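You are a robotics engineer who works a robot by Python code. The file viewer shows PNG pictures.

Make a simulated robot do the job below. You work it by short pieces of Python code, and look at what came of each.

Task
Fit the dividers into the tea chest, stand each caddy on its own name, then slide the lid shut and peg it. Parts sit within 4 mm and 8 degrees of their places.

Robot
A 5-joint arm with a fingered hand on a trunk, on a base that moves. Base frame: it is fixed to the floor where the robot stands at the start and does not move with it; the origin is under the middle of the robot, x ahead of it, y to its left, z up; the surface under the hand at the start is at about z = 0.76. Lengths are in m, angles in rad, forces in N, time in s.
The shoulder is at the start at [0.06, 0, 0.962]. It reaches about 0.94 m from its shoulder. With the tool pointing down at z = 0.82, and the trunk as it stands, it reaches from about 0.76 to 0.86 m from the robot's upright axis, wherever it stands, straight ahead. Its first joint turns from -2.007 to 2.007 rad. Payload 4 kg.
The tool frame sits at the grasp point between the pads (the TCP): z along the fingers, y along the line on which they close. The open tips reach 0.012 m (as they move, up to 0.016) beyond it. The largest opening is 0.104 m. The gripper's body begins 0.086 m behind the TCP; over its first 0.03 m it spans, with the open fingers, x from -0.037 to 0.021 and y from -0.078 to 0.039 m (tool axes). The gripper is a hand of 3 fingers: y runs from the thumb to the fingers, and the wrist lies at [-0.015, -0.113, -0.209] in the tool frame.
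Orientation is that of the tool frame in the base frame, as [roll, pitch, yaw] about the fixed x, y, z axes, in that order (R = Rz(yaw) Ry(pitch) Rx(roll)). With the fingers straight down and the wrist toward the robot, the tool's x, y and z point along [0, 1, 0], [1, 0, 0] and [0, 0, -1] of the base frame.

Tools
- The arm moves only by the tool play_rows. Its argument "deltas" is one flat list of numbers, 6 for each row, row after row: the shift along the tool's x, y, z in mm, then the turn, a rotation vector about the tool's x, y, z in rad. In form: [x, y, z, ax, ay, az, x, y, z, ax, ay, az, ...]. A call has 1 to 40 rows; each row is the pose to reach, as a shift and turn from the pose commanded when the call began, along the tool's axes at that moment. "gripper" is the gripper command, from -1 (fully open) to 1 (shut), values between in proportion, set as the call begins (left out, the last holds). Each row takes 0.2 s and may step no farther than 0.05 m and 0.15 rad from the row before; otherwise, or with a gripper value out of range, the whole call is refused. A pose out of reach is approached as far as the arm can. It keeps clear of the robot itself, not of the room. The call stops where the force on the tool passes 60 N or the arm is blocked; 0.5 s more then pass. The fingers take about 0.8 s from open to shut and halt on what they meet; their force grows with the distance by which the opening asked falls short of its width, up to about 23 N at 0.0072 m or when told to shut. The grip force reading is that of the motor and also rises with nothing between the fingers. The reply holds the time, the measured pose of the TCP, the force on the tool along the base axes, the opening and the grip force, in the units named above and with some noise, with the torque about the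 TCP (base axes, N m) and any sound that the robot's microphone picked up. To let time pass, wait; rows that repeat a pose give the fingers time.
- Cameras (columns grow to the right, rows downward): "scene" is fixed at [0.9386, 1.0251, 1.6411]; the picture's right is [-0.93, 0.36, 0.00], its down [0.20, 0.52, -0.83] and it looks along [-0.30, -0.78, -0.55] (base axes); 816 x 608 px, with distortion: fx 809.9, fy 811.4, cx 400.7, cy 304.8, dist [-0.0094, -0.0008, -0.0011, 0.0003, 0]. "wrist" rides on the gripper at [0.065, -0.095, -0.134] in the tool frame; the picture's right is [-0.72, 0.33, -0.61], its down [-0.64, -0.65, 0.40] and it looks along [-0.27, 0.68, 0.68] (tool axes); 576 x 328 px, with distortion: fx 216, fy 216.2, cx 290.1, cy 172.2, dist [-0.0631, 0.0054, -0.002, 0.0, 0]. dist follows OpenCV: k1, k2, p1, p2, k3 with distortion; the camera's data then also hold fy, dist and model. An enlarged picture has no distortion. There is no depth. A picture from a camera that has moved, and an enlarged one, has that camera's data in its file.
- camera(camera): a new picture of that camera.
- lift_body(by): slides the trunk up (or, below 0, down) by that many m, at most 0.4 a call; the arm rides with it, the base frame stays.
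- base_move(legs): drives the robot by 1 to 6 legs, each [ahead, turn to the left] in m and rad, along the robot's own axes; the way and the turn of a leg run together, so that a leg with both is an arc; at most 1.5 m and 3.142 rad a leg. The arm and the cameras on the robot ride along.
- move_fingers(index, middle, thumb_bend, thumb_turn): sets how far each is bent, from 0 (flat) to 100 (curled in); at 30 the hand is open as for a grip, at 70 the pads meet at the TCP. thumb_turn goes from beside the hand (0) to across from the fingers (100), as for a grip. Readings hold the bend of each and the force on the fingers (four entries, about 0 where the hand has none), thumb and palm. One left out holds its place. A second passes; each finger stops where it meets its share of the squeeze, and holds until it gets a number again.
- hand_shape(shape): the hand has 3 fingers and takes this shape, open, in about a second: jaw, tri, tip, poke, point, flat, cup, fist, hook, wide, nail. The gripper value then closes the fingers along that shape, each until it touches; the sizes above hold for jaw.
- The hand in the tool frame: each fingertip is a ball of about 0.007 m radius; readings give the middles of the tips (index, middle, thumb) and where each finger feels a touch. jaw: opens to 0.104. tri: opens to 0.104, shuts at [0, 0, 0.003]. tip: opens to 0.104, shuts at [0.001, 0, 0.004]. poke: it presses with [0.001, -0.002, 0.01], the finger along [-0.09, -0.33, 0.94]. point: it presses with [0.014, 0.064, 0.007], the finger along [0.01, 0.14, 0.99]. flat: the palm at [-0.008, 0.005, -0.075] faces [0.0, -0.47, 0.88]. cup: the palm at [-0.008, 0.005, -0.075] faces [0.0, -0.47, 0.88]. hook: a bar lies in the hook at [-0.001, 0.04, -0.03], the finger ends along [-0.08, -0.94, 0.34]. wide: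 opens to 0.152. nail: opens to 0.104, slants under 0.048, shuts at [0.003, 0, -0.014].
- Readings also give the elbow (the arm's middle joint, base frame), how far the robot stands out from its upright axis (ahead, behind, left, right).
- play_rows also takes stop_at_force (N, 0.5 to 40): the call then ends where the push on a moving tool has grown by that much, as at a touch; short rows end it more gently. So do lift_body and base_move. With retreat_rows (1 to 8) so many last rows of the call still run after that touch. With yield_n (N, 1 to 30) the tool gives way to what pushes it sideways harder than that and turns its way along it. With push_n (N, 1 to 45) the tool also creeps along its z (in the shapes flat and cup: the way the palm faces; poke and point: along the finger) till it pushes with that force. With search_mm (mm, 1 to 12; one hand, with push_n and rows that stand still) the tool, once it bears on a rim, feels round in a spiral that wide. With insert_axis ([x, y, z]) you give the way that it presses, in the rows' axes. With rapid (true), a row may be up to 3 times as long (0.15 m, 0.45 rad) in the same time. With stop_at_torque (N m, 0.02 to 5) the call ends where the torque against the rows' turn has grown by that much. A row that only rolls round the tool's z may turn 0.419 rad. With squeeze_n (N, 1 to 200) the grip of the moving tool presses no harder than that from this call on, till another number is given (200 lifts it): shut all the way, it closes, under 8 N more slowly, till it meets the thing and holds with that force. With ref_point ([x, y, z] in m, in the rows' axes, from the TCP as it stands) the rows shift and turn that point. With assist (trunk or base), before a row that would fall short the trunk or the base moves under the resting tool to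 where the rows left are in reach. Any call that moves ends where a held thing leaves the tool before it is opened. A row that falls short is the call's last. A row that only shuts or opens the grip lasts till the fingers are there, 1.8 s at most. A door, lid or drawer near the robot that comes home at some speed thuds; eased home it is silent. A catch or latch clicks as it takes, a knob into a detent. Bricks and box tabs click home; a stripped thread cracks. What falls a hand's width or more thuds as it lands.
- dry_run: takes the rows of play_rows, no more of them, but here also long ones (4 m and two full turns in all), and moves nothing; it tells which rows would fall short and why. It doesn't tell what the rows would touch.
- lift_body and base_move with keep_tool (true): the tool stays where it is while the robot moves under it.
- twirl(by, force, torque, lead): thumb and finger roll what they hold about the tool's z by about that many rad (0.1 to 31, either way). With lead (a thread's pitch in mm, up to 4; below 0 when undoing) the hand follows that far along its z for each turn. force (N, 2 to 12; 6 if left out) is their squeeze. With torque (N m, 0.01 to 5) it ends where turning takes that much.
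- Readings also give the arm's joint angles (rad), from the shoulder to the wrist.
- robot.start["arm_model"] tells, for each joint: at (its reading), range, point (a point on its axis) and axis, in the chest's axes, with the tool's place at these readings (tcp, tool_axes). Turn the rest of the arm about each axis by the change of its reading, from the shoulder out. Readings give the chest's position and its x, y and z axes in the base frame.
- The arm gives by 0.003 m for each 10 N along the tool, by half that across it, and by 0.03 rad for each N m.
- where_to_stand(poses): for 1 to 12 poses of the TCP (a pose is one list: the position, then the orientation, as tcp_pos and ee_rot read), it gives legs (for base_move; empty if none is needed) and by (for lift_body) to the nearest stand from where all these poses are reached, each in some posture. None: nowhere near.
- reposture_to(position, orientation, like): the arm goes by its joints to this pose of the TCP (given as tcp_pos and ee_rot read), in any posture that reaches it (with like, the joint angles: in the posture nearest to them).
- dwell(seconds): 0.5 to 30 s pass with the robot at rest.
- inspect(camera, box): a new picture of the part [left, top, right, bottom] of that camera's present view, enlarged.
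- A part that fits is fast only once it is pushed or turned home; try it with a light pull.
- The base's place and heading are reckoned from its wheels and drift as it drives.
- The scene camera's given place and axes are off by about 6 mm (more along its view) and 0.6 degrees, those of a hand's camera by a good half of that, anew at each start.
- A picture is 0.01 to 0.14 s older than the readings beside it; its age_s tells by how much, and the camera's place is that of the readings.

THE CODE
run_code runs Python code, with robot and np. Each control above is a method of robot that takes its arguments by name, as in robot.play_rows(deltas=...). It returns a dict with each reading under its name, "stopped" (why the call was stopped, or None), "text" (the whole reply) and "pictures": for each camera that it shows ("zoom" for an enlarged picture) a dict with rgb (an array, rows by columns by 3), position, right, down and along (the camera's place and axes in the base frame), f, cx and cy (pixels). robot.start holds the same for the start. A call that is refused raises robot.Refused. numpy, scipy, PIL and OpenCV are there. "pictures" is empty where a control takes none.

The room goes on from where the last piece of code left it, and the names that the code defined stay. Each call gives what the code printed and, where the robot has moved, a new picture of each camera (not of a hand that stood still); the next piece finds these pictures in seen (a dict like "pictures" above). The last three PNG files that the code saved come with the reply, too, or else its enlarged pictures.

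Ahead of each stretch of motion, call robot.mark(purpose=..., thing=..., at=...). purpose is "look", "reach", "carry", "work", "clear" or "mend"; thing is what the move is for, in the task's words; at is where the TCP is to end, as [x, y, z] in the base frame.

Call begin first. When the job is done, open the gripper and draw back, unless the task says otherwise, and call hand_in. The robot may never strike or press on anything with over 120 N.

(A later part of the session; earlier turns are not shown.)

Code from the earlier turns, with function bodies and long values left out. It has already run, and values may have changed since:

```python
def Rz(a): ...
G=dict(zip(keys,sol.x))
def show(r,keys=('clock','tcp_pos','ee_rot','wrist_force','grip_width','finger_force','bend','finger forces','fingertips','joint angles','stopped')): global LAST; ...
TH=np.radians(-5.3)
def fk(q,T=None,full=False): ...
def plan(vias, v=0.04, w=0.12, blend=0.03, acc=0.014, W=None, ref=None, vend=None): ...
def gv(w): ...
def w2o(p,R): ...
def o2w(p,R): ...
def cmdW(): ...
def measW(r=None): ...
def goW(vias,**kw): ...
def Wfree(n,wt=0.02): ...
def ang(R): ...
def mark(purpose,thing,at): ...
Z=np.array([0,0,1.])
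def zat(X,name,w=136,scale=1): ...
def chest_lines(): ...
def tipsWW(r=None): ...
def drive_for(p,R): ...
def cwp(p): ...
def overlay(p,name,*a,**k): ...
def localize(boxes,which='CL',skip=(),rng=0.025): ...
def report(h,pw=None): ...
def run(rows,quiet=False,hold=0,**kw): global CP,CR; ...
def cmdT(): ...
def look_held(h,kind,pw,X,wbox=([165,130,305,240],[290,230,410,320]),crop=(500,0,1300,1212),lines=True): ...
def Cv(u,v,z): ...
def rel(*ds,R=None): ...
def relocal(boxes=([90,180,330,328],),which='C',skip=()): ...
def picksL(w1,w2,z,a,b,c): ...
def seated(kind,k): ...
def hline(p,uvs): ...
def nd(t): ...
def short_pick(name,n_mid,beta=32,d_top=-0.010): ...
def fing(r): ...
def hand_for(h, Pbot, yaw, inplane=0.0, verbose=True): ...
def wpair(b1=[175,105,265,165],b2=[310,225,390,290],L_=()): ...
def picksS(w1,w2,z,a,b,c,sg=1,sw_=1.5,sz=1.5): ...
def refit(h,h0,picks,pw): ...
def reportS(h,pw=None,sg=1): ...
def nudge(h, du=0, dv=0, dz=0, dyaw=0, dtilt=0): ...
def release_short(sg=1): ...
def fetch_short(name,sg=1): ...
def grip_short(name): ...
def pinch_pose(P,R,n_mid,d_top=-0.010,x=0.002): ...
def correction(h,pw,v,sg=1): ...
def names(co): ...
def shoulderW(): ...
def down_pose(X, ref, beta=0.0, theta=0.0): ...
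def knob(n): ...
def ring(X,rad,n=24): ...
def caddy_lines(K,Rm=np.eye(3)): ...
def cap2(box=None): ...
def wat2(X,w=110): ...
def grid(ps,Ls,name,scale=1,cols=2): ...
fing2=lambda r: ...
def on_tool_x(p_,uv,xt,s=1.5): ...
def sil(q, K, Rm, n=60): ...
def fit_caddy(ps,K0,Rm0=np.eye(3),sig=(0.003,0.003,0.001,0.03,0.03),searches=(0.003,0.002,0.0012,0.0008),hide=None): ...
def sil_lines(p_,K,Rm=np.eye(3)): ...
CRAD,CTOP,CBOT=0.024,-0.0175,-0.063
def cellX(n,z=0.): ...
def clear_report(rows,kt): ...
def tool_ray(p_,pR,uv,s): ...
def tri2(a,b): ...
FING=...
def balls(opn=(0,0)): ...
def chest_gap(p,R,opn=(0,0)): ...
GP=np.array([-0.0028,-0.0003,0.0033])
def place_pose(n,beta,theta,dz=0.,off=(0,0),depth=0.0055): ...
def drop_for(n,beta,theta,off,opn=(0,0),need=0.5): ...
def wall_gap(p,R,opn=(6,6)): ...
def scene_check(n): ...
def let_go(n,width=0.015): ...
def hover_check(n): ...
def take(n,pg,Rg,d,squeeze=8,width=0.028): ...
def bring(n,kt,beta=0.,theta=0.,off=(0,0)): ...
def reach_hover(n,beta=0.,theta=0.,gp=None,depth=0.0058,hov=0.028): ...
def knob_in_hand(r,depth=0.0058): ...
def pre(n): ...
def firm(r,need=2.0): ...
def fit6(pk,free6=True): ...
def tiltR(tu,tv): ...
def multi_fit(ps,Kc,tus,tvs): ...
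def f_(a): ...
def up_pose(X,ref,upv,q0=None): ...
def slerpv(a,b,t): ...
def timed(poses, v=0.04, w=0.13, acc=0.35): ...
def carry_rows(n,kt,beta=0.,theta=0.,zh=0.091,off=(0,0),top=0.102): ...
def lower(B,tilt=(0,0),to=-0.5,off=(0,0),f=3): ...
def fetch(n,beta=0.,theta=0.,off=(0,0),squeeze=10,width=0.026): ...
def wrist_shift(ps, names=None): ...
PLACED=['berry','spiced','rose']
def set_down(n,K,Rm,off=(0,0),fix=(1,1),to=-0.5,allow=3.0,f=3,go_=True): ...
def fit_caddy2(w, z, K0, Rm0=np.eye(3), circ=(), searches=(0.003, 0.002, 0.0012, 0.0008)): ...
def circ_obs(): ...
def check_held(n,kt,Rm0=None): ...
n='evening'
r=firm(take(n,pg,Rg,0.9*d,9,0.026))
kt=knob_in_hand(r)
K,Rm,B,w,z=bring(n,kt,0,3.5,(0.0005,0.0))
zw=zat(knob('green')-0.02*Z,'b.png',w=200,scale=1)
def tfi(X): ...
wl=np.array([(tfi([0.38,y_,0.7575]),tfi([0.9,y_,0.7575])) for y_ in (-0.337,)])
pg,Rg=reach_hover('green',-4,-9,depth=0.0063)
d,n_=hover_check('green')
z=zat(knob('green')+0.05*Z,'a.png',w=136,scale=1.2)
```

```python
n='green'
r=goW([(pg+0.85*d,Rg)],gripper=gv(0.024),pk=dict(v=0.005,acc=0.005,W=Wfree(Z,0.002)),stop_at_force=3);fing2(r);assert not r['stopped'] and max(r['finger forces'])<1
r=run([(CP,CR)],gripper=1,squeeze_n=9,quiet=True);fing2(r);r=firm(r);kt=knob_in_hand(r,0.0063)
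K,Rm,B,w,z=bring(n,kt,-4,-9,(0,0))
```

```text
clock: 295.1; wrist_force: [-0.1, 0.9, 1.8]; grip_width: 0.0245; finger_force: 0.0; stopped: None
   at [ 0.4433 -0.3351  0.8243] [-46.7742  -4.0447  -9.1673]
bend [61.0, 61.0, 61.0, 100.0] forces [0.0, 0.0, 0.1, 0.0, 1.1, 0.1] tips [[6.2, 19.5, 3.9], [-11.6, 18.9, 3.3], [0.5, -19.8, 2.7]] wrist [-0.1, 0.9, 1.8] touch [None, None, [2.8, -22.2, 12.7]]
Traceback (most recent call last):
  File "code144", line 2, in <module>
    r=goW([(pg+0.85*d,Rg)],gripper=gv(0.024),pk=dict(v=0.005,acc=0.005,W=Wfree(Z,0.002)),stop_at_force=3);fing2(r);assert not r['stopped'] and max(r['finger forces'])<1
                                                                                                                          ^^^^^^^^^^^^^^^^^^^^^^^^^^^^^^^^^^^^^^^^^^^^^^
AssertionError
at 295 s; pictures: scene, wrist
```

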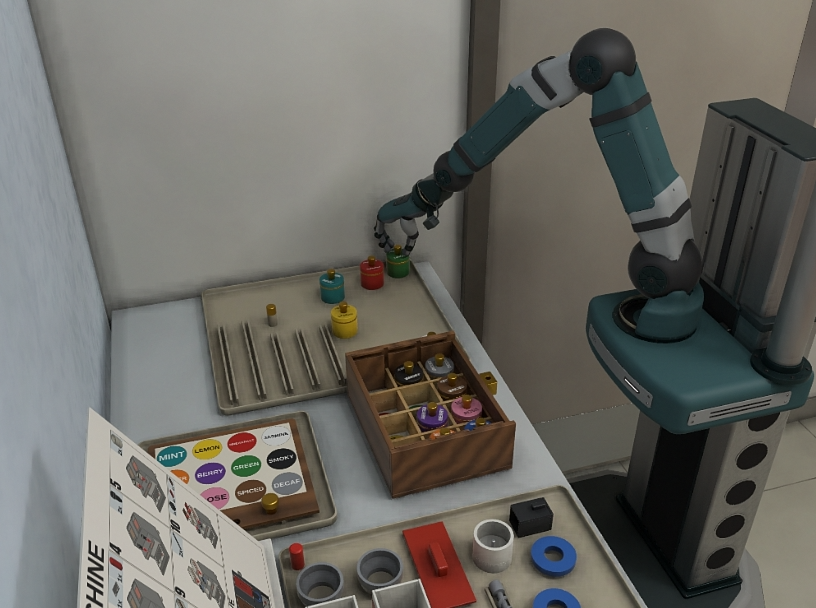

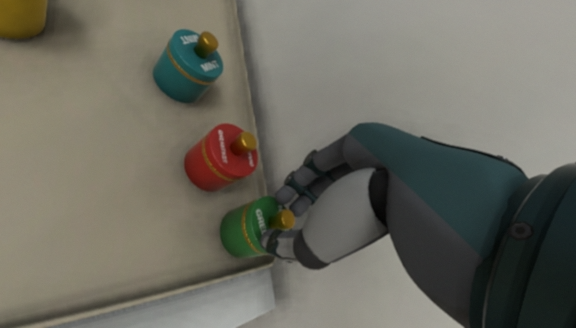

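```python
pc,Rc=cmdW()
r=run([w2o(pc+0.0012*Z,Rc)],gripper=1,squeeze_n=9,hold=4,quiet=True);fing2(r);r=firm(r);kt=knob_in_hand(r,0.006)
K,Rm,B,w,z=bring(n,kt,-4,-9,(0,0))
```

```text
clock: 296.5; stopped: None
bend [68.0, 68.0, 67.0, 100.0] forces [2.8, 4.7, 0.0, 0.0, 7.2, 0.0] tips [[5.8, 10.0, 4.2], [-10.7, 9.5, 4.6], [-0.1, -12.9, 2.9]] wrist [-0.6, -0.1, 1.2] touch [[3.2, 6.1, 4.7], [-7.5, 6.0, 5.8], [-0.8, -7.9, 3.9]]
clock: 300.5; stopped: None
bend [70.0, 68.0, 67.0, 100.0] forces [4.6, 5.1, 0.0, 0.1, 8.6, 0.1] tips [[6.9, 8.6, 3.3], [-10.7, 9.5, 4.6], [-0.1, -12.9, 2.9]] wrist [0.2, 0.5, -0.8] touch [[4.7, 5.1, 4.7], [-8.0, 5.8, 3.3], [-0.4, -7.6, 4.2]]
   mint [2.8 1.2];   breakfast [2.4 1.4];   green [1.8 1.2];
bottom over the cell (u,v,z) [-0.8  0.6 90.3] tilt of the top (u,v) [-0.6 -1.3] inliers (119, 132) hand off by [-1.6 -1.1 -1.2] knob in hand [-3.5  0.6 -2.6]
at 301 s; pictures: scene, wrist, b.png, a.png
```

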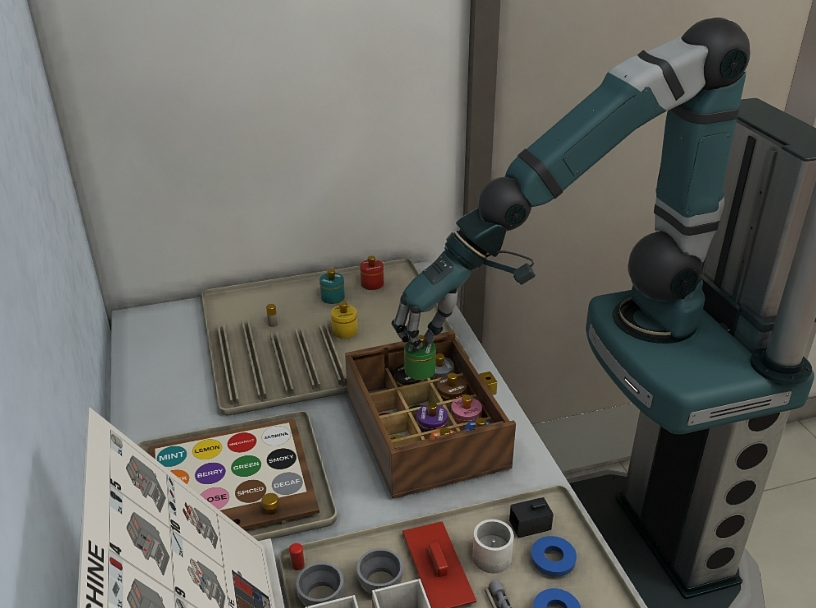

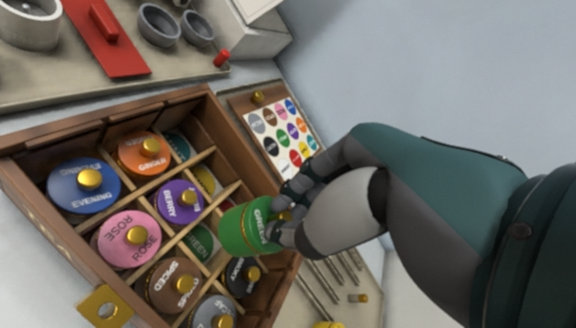

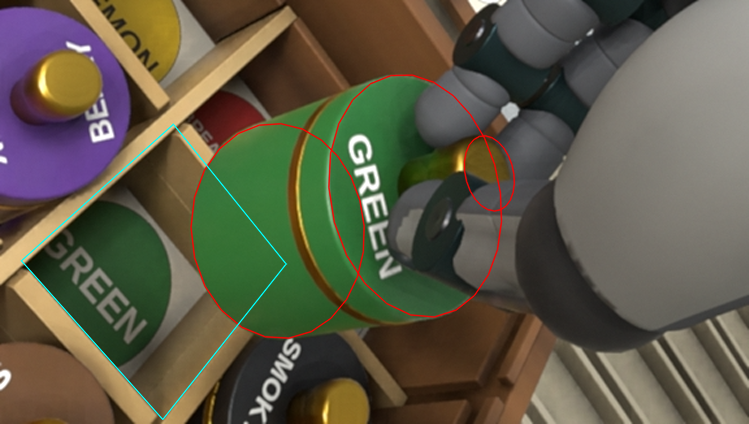

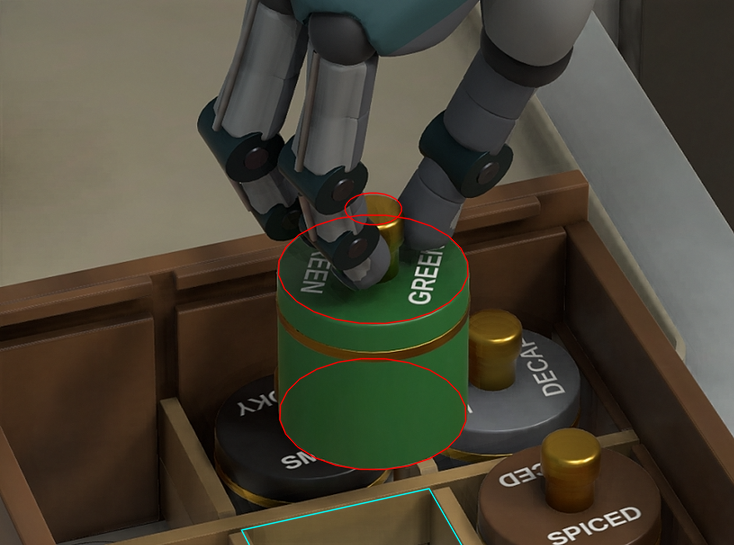

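```python
set_down('green',K,Rm,off=(-0.3,-0.9),fix=(0,0));PLACED.append('green')
pre('lemon')
let_go('green',0.0145)
GPT=np.array([0.002,0.0,0.0035])
pg,Rg=reach_hover('lemon',-4,0,gp=GPT,depth=0.005,hov=0.034)
r=robot.hand_shape(shape='tip');show(r,('clock',));fing2(r)
d,n_=hover_check('lemon')
z=zat(knob('lemon')+0.04*Z,'a.png',w=136,scale=1.2)
```

```text
end gaps [ 42.2  48.2 109.1  69.2] [ 8. -4. -9.] elbow 2.446
clock: 304.7; wrist_force: [-0.3, 0.2, 0.4]; grip_width: 0.0059; finger_force: 9.1; stopped: None
   at [0.5701 0.1051 0.8334] [ 8.1152 -3.8728 -9.11  ]
bend [69.0, 68.0, 67.0, 100.0] forces [4.0, 5.6, 0.1, 0.0, 8.8, 0.1] tips [[5.7, 8.5, 2.8], [-11.7, 8.3, 4.8], [-0.1, -11.5, 2.8]] wrist [-0.3, 0.2, 0.4] touch [[3.4, 5.6, 4.2], [-8.0, 6.6, 4.5], [-0.5, -7.1, 3.6]]
left above the floor -0.5
lemon scene offset [-0.  -0.9 -0.1] (58, 77)
clock: 305.9; stopped: None
bend [65.0, 64.0, 65.0, 100.0] forces [0.1, 0.0, 0.0, 0.1, 0.1, 0.0] tips [[6.5, 13.7, 4.3], [-10.4, 14.6, 4.1], [0.0, -14.9, 3.1]] wrist [0.0, -0.7, 0.7] touch []
wall gap 181.4 q [ 0.5   0.36  2.05  0.02 -0.  ]
clock: 308.8; stopped: None
clock: 309.7
bend [31.0, 90.0, 33.0, 97.0] forces [0.0, 0.1, 0.1, 0.1, 0.1, 0.0] tips [[0.9, 56.6, 3.3], [-9.8, -4.1, -42.7], [0.0, -58.7, 2.0]] wrist [0.2, 0.3, 0.0] touch []
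lemon wrist offset [ 0.1 -2.5 -2.7] (80, 84)
at 310 s; pictures: scene, wrist, c.png, a.png
```

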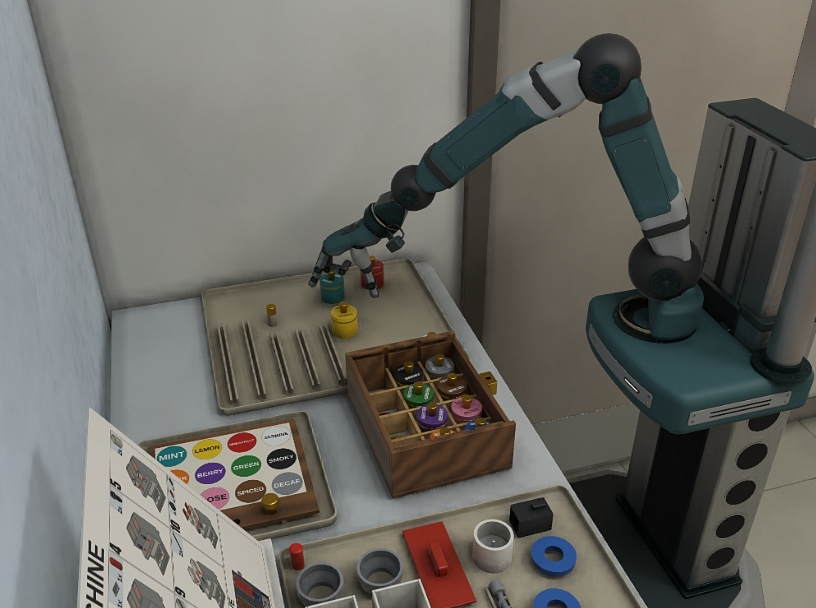

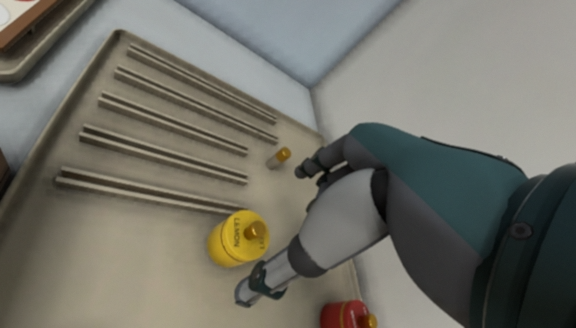

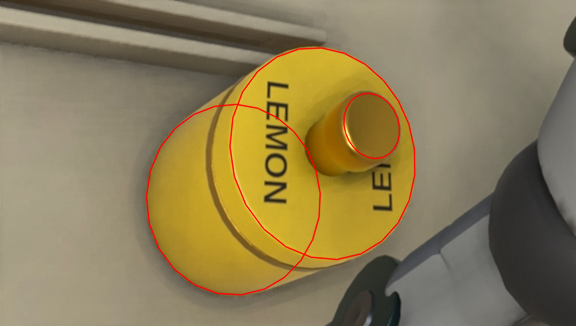

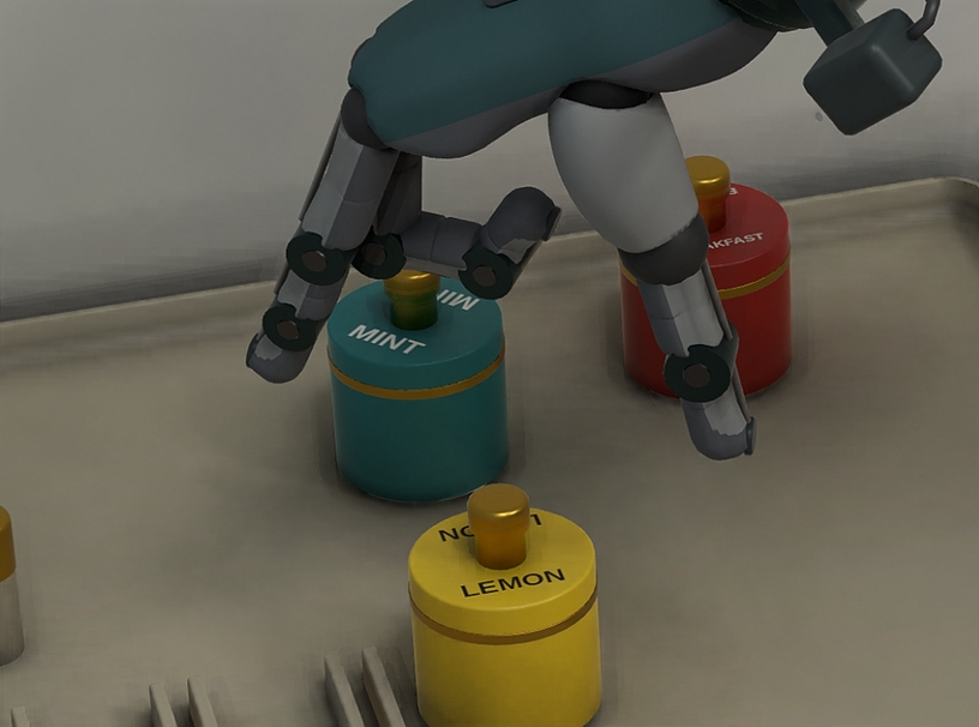

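```python
pc,Rc=cmdW()
for nm,uv in [('mPIP',(377,257)),('mDIP',(485,275))]:
    o,d_=tool_ray(z,(pc,Rc),uv,1.2);print(nm,np.round((o+d_*(-0.0045-o[0])/d_[0])*1000,1))
GPT=np.array([0.0005,-0.0003,0.0035])
def knob_seen(n):
    # the knob's axis at the tips' level, in the tool frame, from the wrist picture with the height known
    pc,Rc=cmdW();dz=(measW()[0][2]+o2w(*fk(np.array(LAST['joint angles'])))[0][2]+pc[2])/3-pc[2]
    w=wat2(knob(n)-0.03*Z,140);K,Rm,n_=fit_caddy([w],knob(n)-dz*Z,sig=(0.002,0.002,0.00005,0.0003,0.0003))
    overlay(w,'c.png',[sil_lines(w,K)],scale=1.2);print(n,'off the model by',np.round((K-knob(n))*1000,1),n_,'knob top in tool',np.round(Rc.T@(K-pc)*1000,1));return K,n_
K1,n_=knob_seen('lemon')
pg,Rg=down_pose(K1-0.005*Z,GPT,-4,0)[:2];mark('reach','lemon caddy',pg)
r=goW([(pg+0.015*Z,Rg),(pg,Rg)],gripper=gv(0.026),pk=dict(v=0.012,acc=0.004,vend=0.004,blend=0.005,W=Wfree(Z,0.002)));fing2(r)
K1,n_=knob_seen('lemon')
z=zat(knob('lemon')+0.02*Z,'a.png',w=100,scale=1);overlay(z,'a.png',[sil_lines(z,knob('lemon'))],tips=tipsWW(),scale=1.2)
```

```text
mPIP [ -4.5  32.3 -29.9]
mDIP [ -4.5   4.3 -30. ]
lemon off the model by [ 0.2 -2.6 -2.7] (80, 84) knob top in tool [-0.  -0.7 35.3]
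clock: 313.7; wrist_force: [0.9, -0.8, -0.2]; grip_width: 0.0264; finger_force: 0.0; stopped: None
   at [ 0.6106 -0.1752  0.8243] [-33.4816  -4.102    0.0573]
bend [61.0, 93.0, 59.0, 100.0] forces [0.1, 0.0, 0.0, 0.1, 0.0, 0.0] tips [[0.4, 17.7, 5.0], [-9.4, -3.6, -47.7], [0.1, -20.2, 2.9]] wrist [0.9, -0.8, -0.2] touch []
lemon off the model by [-1.  -1.4  0.1] (53, 68) knob top in tool [ 0.8 -1.4 -4.4]
at 314 s; pictures: scene, wrist, c.png, a.png
```

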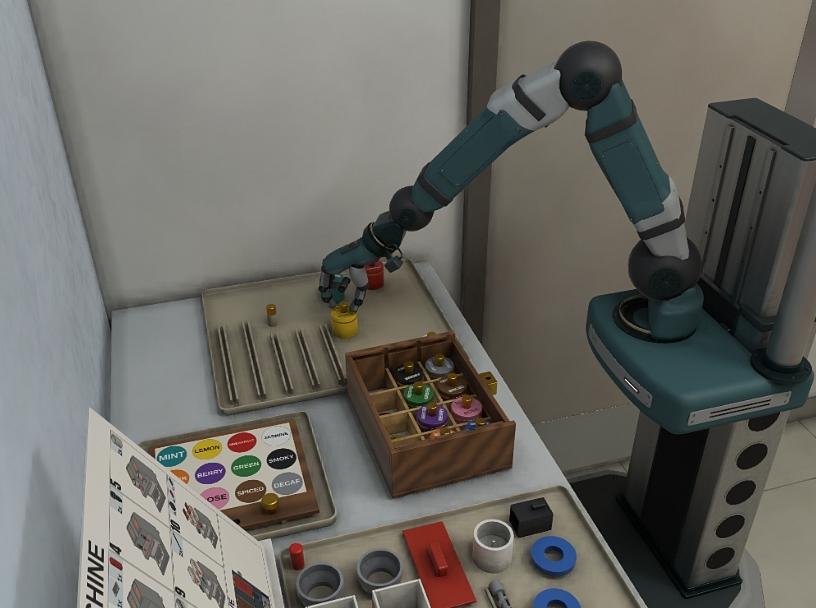

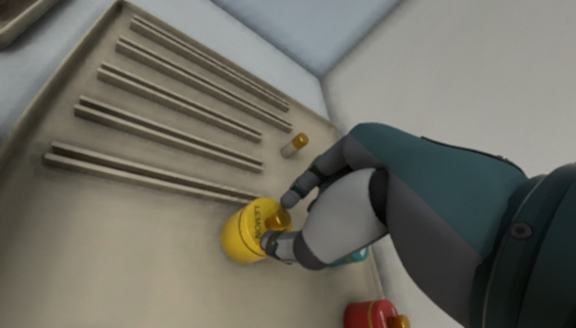

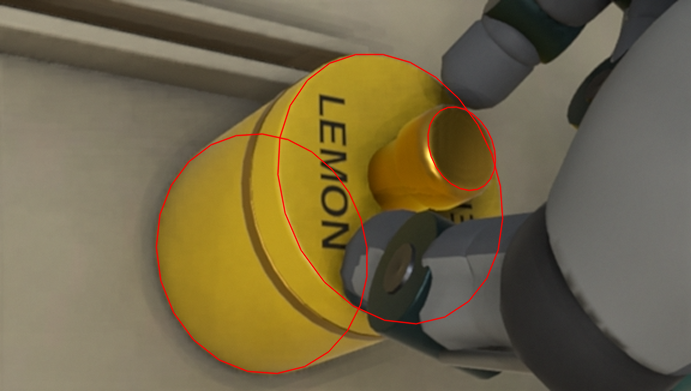

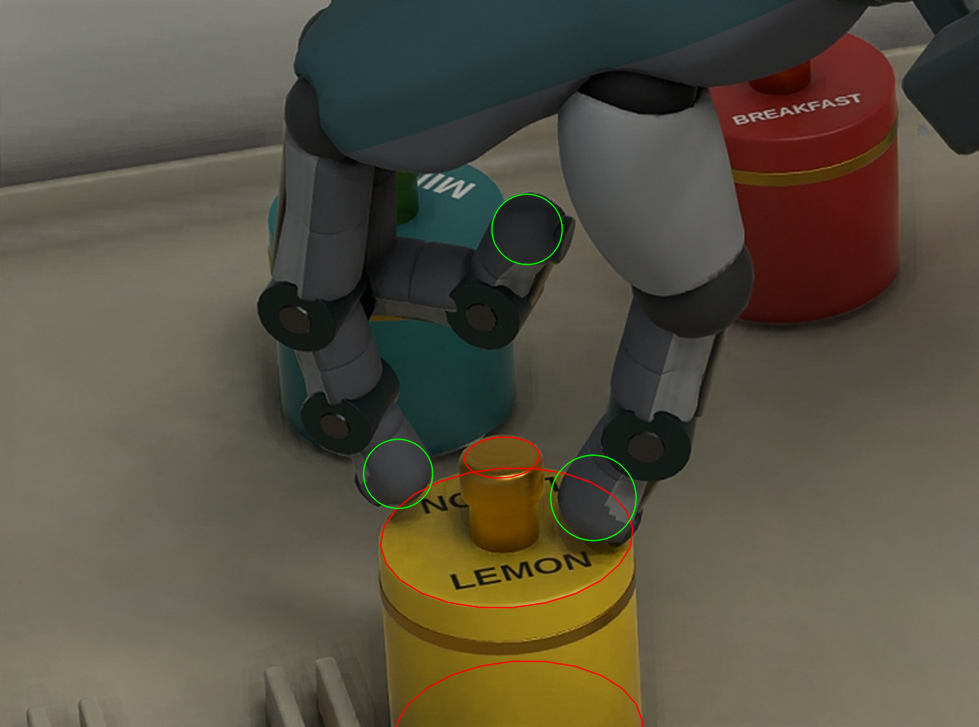

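```python
def knob_seen(n):
    pc,Rc=cmdW();dz=(measW()[0][2]+o2w(*fk(np.array(LAST['joint angles'])))[0][2]+pc[2])/3-pc[2]
    w=wat2(knob(n)-0.03*Z,140);K,Rm,n_=fit_caddy([w],knob(n)-dz*Z,sig=(0.002,0.002,0.001,0.0003,0.0003))
    o=cwp(w)['position'];M=K-0.035*Z;M=o+(M-o)*(G['kz']-dz-0.035-o[2])/(M[2]-o[2]);K=M+0.035*Z
    overlay(w,'c.png',[sil_lines(w,K)],scale=1.2);print(n,'off the model by',np.round((K-knob(n))*1000,1),n_,'knob top in tool',np.round(Rc.T@(K-pc)*1000,1));return K,n_
K1,n_=knob_seen('lemon');pc,Rc=cmdW()
r=run([w2o(pc+0.0024*Z+0.0003*Rc[:,0],Rc)],gripper=1,squeeze_n=5,hold=5,quiet=True);fing2(r)
K1,n_=knob_seen('lemon')
z=zat(knob('lemon')+0.02*Z,'a.png',w=100,scale=1);overlay(z,'a.png',[sil_lines(z,knob('lemon'))],tips=tipsWW(),scale=1.2);ZT=z;PT=cmdW()
```

```text
lemon off the model by [-1.1 -1.1  0.1] (63, 68) knob top in tool [ 1.  -1.6 -4.4]
clock: 315.4; stopped: None
bend [65.0, 98.0, 67.0, 100.0] forces [4.7, 0.1, 0.0, 0.0, 4.6, 0.0] tips [[0.9, 12.3, 3.9], [-8.5, -3.1, -55.1], [0.5, -13.0, 1.8]] wrist [0.4, -0.2, 0.5] touch [[0.3, 8.1, 4.2], None, [-0.6, -7.0, 4.0]]
lemon off the model by [ 1.  -2.2  0.5] (59, 71) knob top in tool [ 1.   0.6 -2.3]
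at 315 s; pictures: scene, wrist, c.png, a.png
```

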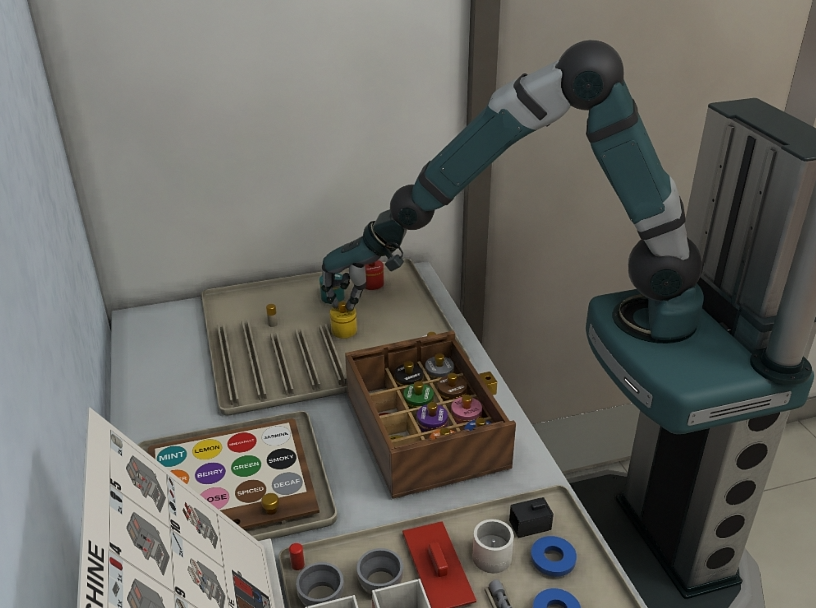

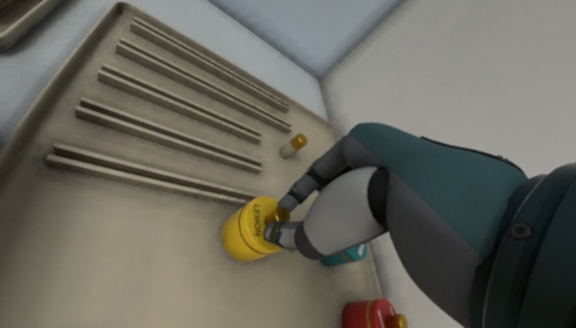

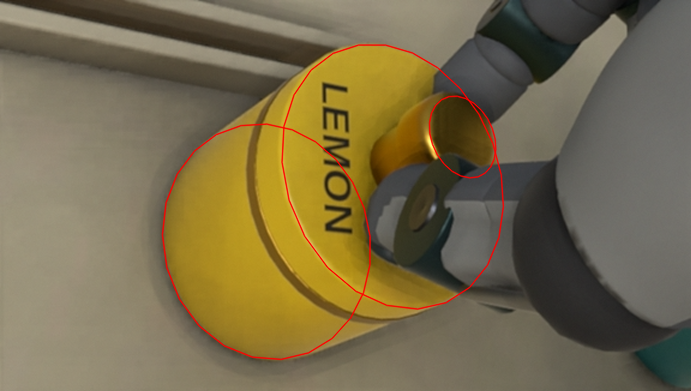

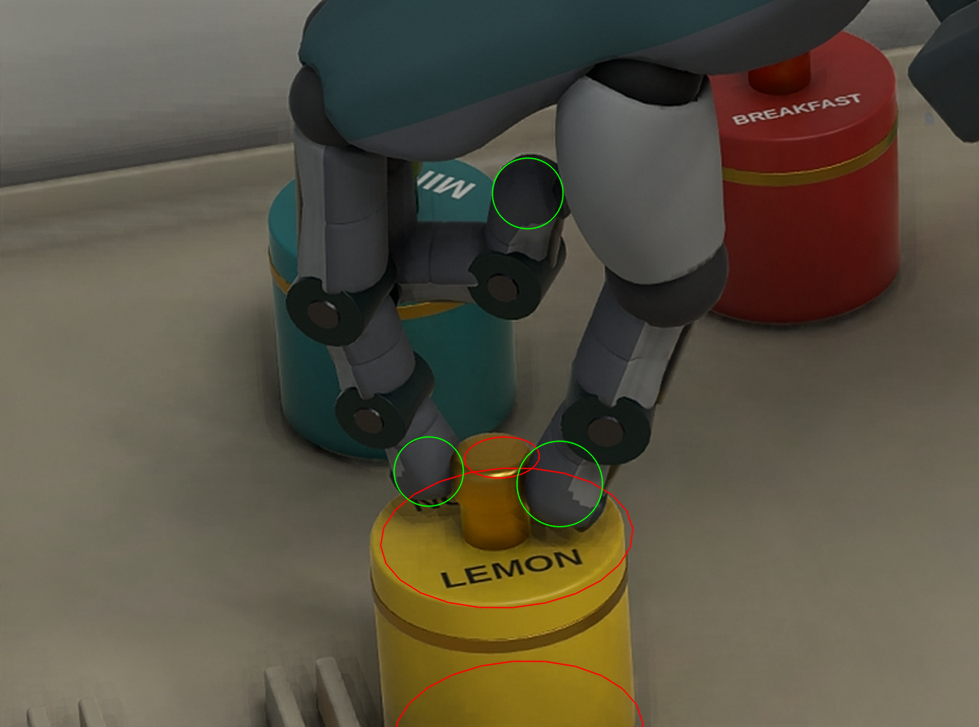

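```python
J={}
for nm,uv,xt in [('iDIP',(368,420),0.008),('iPIP',(323,312),0.011),('tIP',(604,431),0.008),('mDIP',(502,288),-0.003)]:
    o,d_=tool_ray(ZT,PT,uv,1.2);J[nm]=np.round((o+d_*(xt-o[0])/d_[0])*1000,1)
print(J)
FING_JAW=FING
FING=[[((0.9,12.5,3.9),7),((2,J['iDIP'][1],J['iDIP'][2]),7),((5,J['iPIP'][1],J['iPIP'][2]),7.7),((9,31,-75),9)],
      [((-8.5,-3,-55),7),((-9,2,-34),7),((-11,30,-30),7.7),((-11,31,-75),9)],FING_JAW[2]]
GP=np.array([0.0007,0.0003,0.0035])
for n in ('mint','lemon','breakfast','jasmine'): print(n,[(b,)+drop_for(n,b,0,(-0.001,0),(0,0)) for b in (-2,-4,-6,-8)])
pc,Rc=cmdW();kt=np.array([0.0008,0.0005,-0.0023])
mark('carry','lemon caddy',down_pose(cellX('lemon',-CBOT),kt,-4,0)[0])
r=goW([(pc+0.025*Z,Rc)],pk=dict(v=0.015,acc=0.008,W=Wfree(Z,0.002)));fing2(r)
pc,Rc=cmdW();w=wat2(pc-0.03*Z,170);z=zat(pc-0.02*Z,'a.png',w=110,scale=1)
K,Rm,n_,dw=fit_caddy2(w,z,pc+Rc@kt);print('in hand',np.round(Rc.T@(K-dw-pc)*1000,1),'tilt toward x,y',np.round(np.degrees([Rm[:,2]@Rc[:,0],Rm[:,2]@np.cross(Z,-Rc[:,0])*1]),1),n_)
overlay(w,'b.png',[sil_lines(w,K,Rm)-dw],scale=1.2);overlay(z,'a.png',[sil_lines(w,K,Rm)],scale=1)
```

```text
{'iDIP': array([ 8. , 22.8, -9.1]), 'iPIP': array([ 11. ,  30.7, -33.4]), 'tIP': array([  8. , -22.5, -15.7]), 'mDIP': array([ -3. ,   0.5, -35.9])}
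mint [(-2, 5, array([ -0.6, 102. ,  10.6, 176.4]), 12), (-4, 2, array([  0.3, 100. ,  10.7, 175.9]), 12), (-6, 0, array([  1.3,  98. ,  10.8, 175.3]), 12), (-8, 0, array([  2.3,  96.1,  10.9, 174.8]), 12)]
lemon [(-2, 7, array([ -1.3, 101.6,  66.7, 121.1]), 6), (-4, 4, array([ -0.4,  99.6,  67. , 121. ]), 6), (-6, 0, array([  0.6,  97.6,  67.4, 121. ]), 6), (-8, 0, array([  1.6,  95.6,  67.7, 120.8]), 6)]
breakfast [(-2, 8, array([ -1.7, 101.6, 126.3,  61.2]), -1), (-4, 6, array([ -0.8,  99.6, 126.4,  61.4]), -1), (-6, 2, array([  0.2,  97.6, 126.5,  61.6]), -1), (-8, 0, array([  1.2,  95.6, 126.6,  61.8]), -1)]
jasmine [(-2, 8, array([ -1.8, 101.5, 180.5,   5.6]), -8), (-4, 6, array([ -0.9,  99.5, 180.1,   6.4]), -8), (-6, 2, array([  0.1,  97.5, 179.8,   7.3]), -8), (-8, 0, array([  1.1,  95.5, 179.4,   8.1]), -8)]
clock: 316.4; wrist_force: [0.0, -0.6, -0.8]; grip_width: 0.0107; finger_force: 5.2; stopped: None
   at [ 0.6103 -0.1751  0.8516] [-33.4816  -4.102   -0.0573]
bend [65.0, 99.0, 67.0, 100.0] forces [4.7, 0.0, 0.0, 0.1, 4.5, 0.0] tips [[0.9, 12.3, 3.9], [-9.5, -2.4, -56.5], [0.5, -13.0, 1.8]] wrist [0.0, -0.6, -0.8] touch [[0.4, 8.0, 3.7], None, [1.1, -6.2, 4.3]]
in hand [ 1.   1.7 -0.9] tilt toward x,y [0.9 0.4] (120, 138)
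at 316 s; pictures: scene, wrist, b.png, a.png
```

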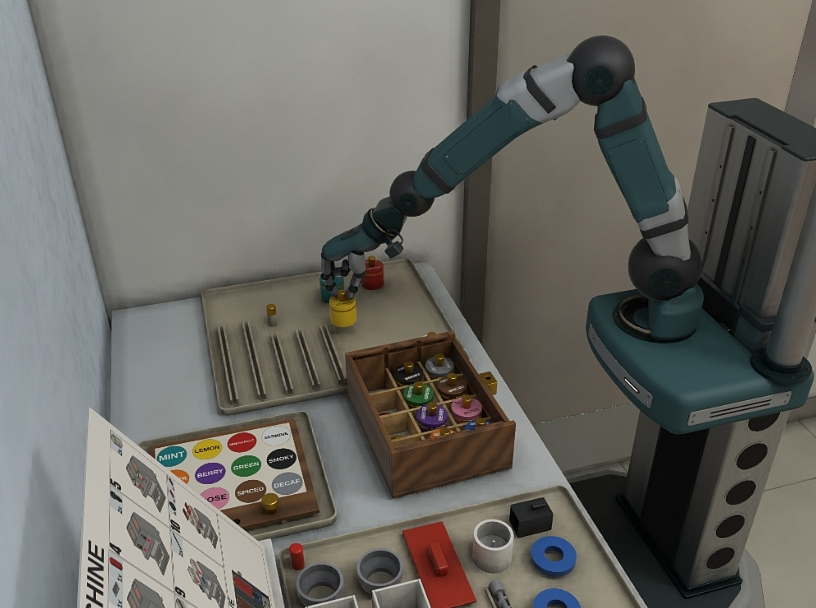

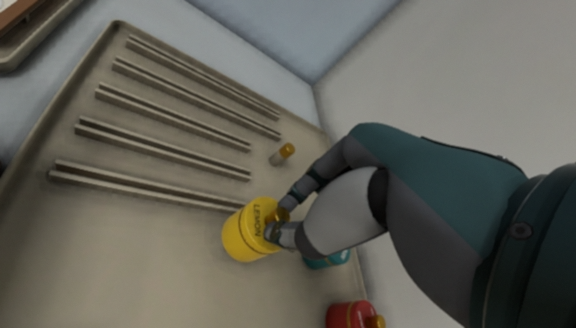

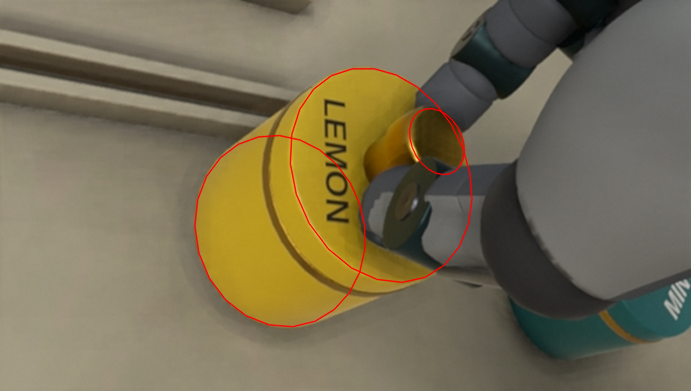

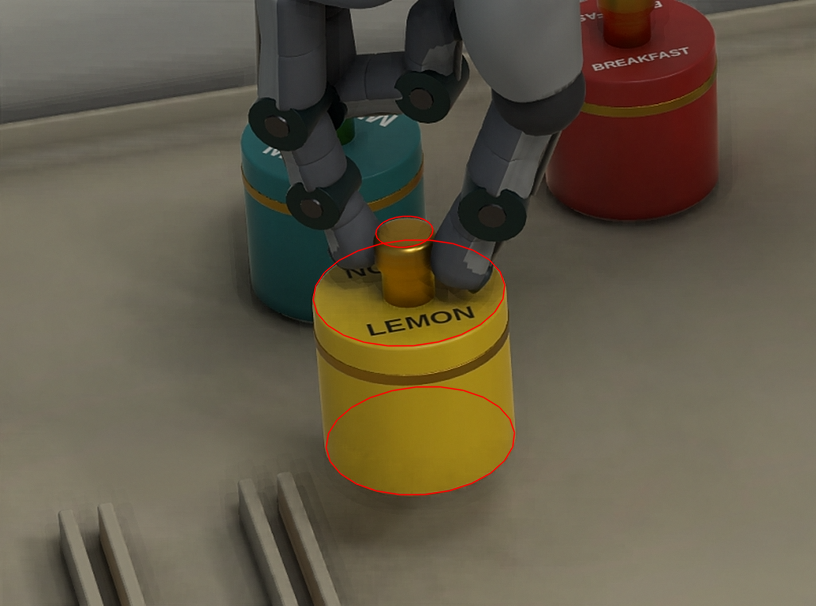

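```python
kt=np.array([0.001,0.0012,-0.0015])
def bring(n,kt,beta=0.,theta=0.,off=(0,0),Rm0=None):
    rows,pend=carry_rows(n,kt,beta,theta,off=off);mark('carry',n+' caddy',pend)
    r=run(rows,quiet=True);fing2(r);assert not r['stopped']
    return check_held(n,kt,Rm0)
K,Rm,B,w,z=bring('lemon',kt,-4,0,(-0.0008,-0.0005),np.eye(3))
```

```text
clock: 319.7; stopped: None
bend [65.0, 99.0, 67.0, 100.0] forces [4.7, 0.1, 0.0, 0.1, 4.6, 0.0] tips [[0.9, 12.3, 3.9], [-9.5, -2.4, -56.5], [0.5, -13.0, 1.8]] wrist [-0.3, -0.9, -0.4] touch [[-1.3, 8.2, 4.4], None, [0.2, -7.2, 3.6]]
   mint [1.  1.2];   lemon [0.8 1. ];   breakfast [0.1 1.2];
bottom over the cell (u,v,z) [-1.7 -2.5 91.7] tilt of the top (u,v) [0.2 1. ] inliers (128, 136) hand off by [-0.6 -1.2  0.1] knob in hand [ 1.3  1.2 -2.1]
at 320 s; pictures: scene, wrist, b.png, a.png
```

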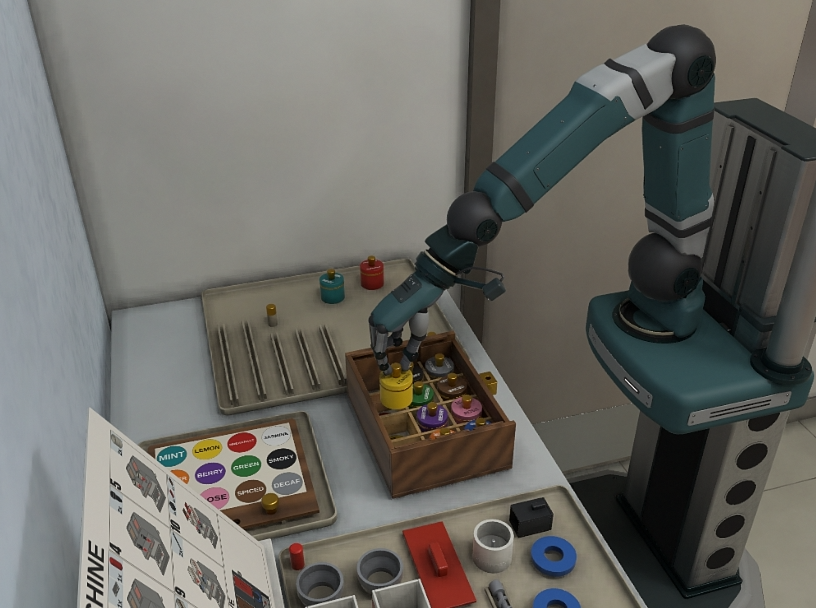

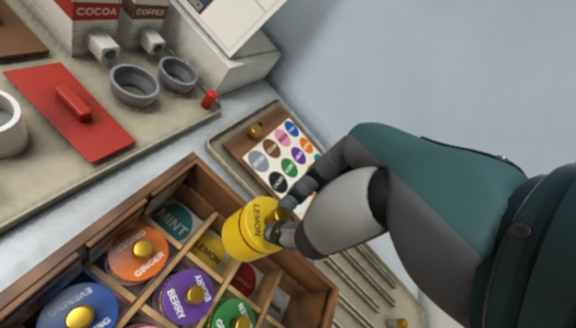

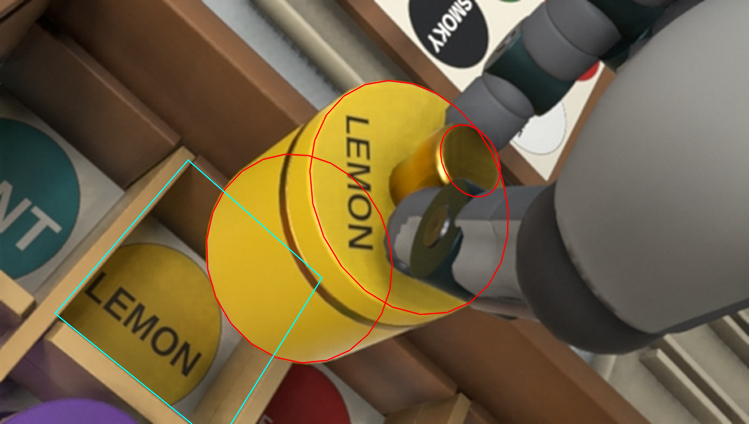

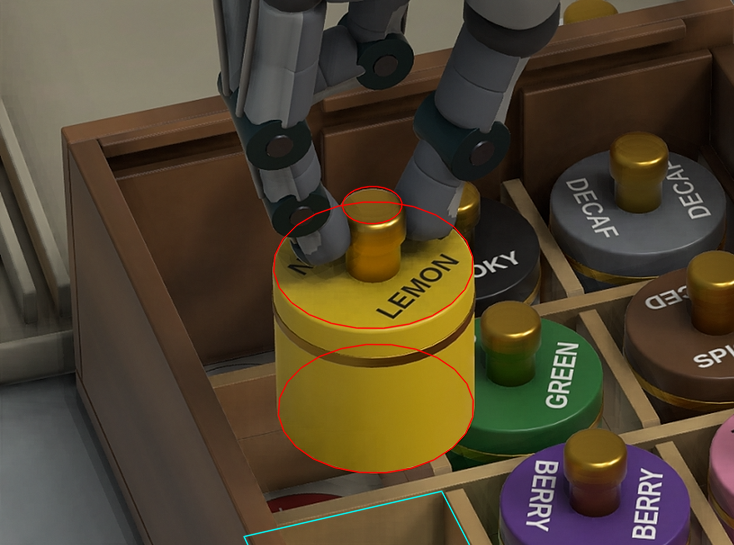

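```python
def set_back(n,K,Rm,off=(0,0),lean=-2.0,to=0.3,allow=8,f=2.5,fixv=0):
    pc,Rc=cmdW();Bw=K+Rm@[0,0,CBOT];bt=Rc.T@(Bw-pc);t=np.degrees((Rz(-G['yaw'])@Rm)[:2,2]);z0=Bw[2]-G['zf'];o1=Cv(off[0],off[1],0)/1000
    up1=Rc.T@tiltR(max(t[0],0),fixv*t[1])[:,2];up2=Rc.T@tiltR(t[0]-lean,fixv*t[1])[:,2];vs=[];q=None
    for zz,u_,do in [(z0-0.006,up1,0),(0.034,up1,0),(0.020,up2,0),(to/1000,up2,0.0002)]:
        v=up_pose(cellX(n,zz)+o1+Cv(do,0,0),bt,u_,q);q=v[2];vs.append(v);assert v[3]<0.01
    rows=plan([w2o(*v[:2]) for v in vs],v=0.005,w=0.03,acc=0.004,blend=0.002,W=Wfree(Z,0.002),ref=bt)
    print('least gaps',np.round(np.min([chest_gap(*o2w(*r_[:2])) for r_ in rows],0),1),np.round(ang(vs[-1][1]),1))
    r=run(rows,stop_at_force=f);fing2(r)
    pc,Rc=cmdW();left=((pc+Rc@bt)[2]-G['zf'])*1000;print('left above the floor',round(left,1));assert left<allow,'not down'
set_back('lemon',K,Rm,off=(-0.3,-0.9))
z=zat(cellX('lemon',0.07),'a.png',w=110,scale=1);overlay(z,'a.png',[sil_lines(z,cellX('lemon',-CBOT)),chest_lines()],scale=1.1)
```

```text
least gaps [  1.6  96.5  66.4 121.8] [ 3.5 -6.2 -0.2]
clock: 323.8; wrist_force: [0.2, 0.4, 0.6]; grip_width: 0.0108; finger_force: 5.1; stopped: None
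   at [0.628  0.1577 0.8333] [ 3.5888 -6.1646 -0.2292]
bend [65.0, 99.0, 67.0, 100.0] forces [5.2, 0.0, 0.0, 0.0, 4.9, 0.1] tips [[0.9, 12.3, 3.9], [-9.5, -2.4, -56.5], [0.5, -13.0, 1.8]] wrist [0.2, 0.4, 0.6] touch [[-0.4, 8.3, 3.6], None, [-0.1, -6.2, 4.6]]
left above the floor 0.3
at 324 s; pictures: scene, wrist, a.png
```

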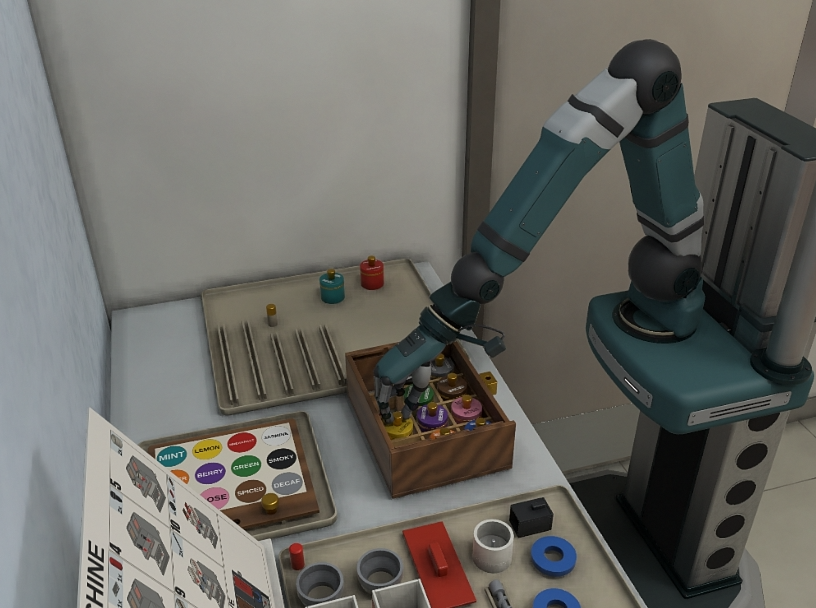

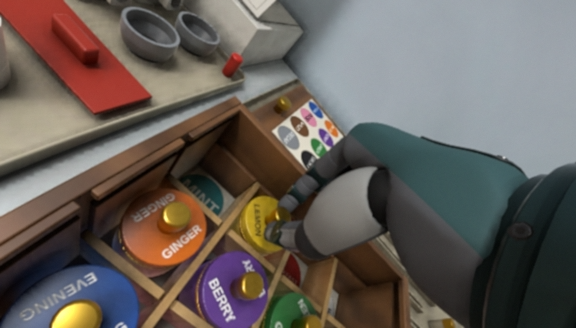

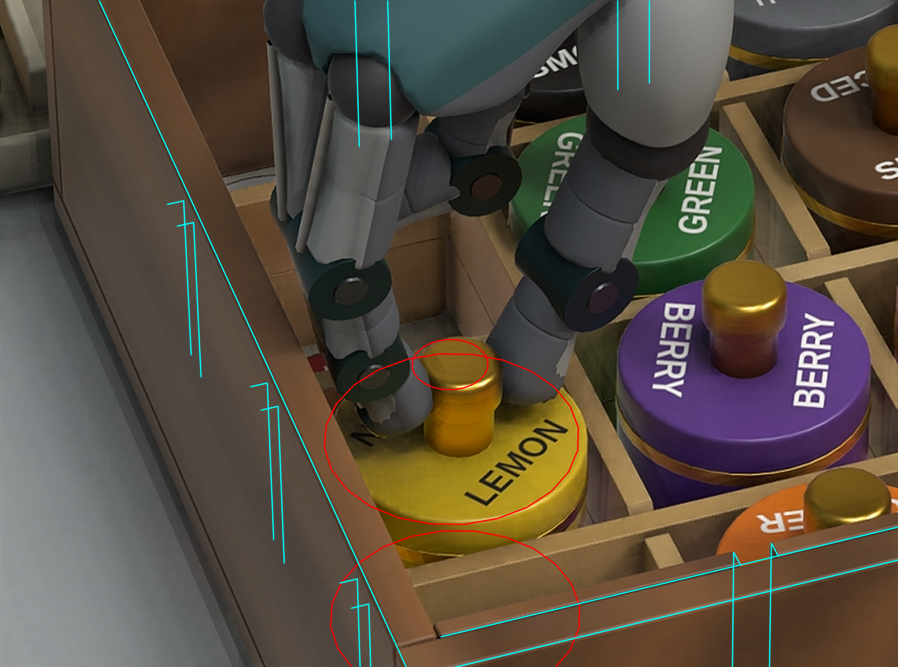

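```python
PLACED.append('lemon')
def let_go_thumb(n,b=61):
    mark('clear',n+' caddy',cmdW()[0]+0.05*Z);r=robot.move_fingers(thumb_bend=b);show(r,('clock',));fing2(r);assert r['finger forces'][4]<0.7;return r
def reach_tip(n,beta,depth=0.0052):
    pg,Rg=reach_hover(n,beta,0,depth=depth);K1,n_=knob_seen(n)
    assert np.linalg.norm((K1-knob(n))[:2])<0.0045 and n_[0]>0.5*n_[1],'look first'
    pg,Rg,q,e=down_pose(np.r_[K1[:2],G['kz']-depth],GP,beta,0);assert e<1e-3
    r=goW([(pg,Rg)],gripper=gv(0.026),pk=dict(v=0.02,acc=0.008,vend=0.005,W=Wfree(Z,0.002)),quiet=True);fing2(r);assert not r['stopped'] and max(r['finger forces'])<1.0
    return knob_seen(n)
def pinch(n,K1,depth=0.0052):
    pc,Rc=cmdW();d=K1-depth*Z-(pc+Rc@GP);print('left to go',np.round(Rc.T@d*1000,1));assert np.linalg.norm(d)<0.004
    if np.abs(Rc.T@d)[[0,2]].max()<0.0007: rows=[(CP,CR)]
    else:
        dd=d-(d@Rc[:,1])*Rc[:,1]*0.5;rows=plan([w2o(pc+dd,Rc)],W=Wfree(Z,0.002))[-1:]
    r=run(rows,gripper=1,squeeze_n=5,hold=4,quiet=True);fing2(r)
    if min(r['finger forces'][0],r['finger forces'][4])<3: r=run([(CP,CR)],hold=1,quiet=True);fing2(r)
    assert min(r['finger forces'][0],r['finger forces'][4])>3 and 0.008<r['grip_width']<0.016
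    K1,n_=knob_seen(n);pc,Rc=cmdW();return Rc.T@(K1-pc)
pre('breakfast')
let_go_thumb('lemon')
K1,n_=reach_tip('breakfast',-4)
kt=pinch('breakfast',K1)
```

```text
breakfast scene offset [ 0.3 -0.5  0. ] (68, 78)
clock: 325.0
bend [64.0, 100.0, 62.0, 100.0] forces [0.7, 0.0, 0.0, 0.0, 0.0, 0.1] tips [[0.9, 12.3, 3.9], [-9.5, -2.4, -56.5], [-1.2, -21.9, 1.9]] wrist [0.8, 1.0, 0.7] touch [[-0.5, 7.3, 3.7], None, None]
wall gap 32.6 q [0.81 0.39 2.01 0.03 0.  ]
clock: 328.9; stopped: None
breakfast off the model by [ 0.1 -2.6 -0. ] (67, 72) knob top in tool [-0.8  0.8 26.4]
clock: 330.0; stopped: None
bend [59.0, 93.0, 60.0, 100.0] forces [0.1, 0.0, 0.1, 0.0, 0.0, 0.1] tips [[0.9, 19.6, 4.4], [-9.4, -3.8, -48.1], [0.3, -21.4, 2.7]] wrist [0.6, 0.5, 0.4] touch []
breakfast off the model by [-0.6 -1.8  0.3] (61, 72) knob top in tool [ 0.6 -0.3 -2.1]
left to go [-0.1 -1.  -0.4]
clock: 331.9; stopped: None
bend [65.0, 99.0, 66.0, 100.0] forces [5.6, 0.0, 0.1, 0.0, 5.2, 0.0] tips [[1.1, 11.2, 4.3], [-6.7, -3.5, -56.2], [0.0, -14.9, 2.5]] wrist [0.0, -0.2, 0.6] touch [[-0.4, 5.9, 5.0], None, [0.9, -8.8, 3.2]]
Traceback (most recent call last):
  File "code152", line 22, in <module>
    kt=pinch('breakfast',K1)
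  File "code152", line 17, in pinch
    assert min(r['finger forces'][0],r['finger forces'][4])>3 and 0.008<r['grip_width']<0.016
           ^^^^^^^^^^^^^^^^^^^^^^^^^^^^^^^^^^^^^^^^^^^^^^^^^^^^^^^^^^^^^^^^^^^^^^^^^^^^^^^^^^
AssertionError
at 332 s; pictures: scene, wrist, c.png
```

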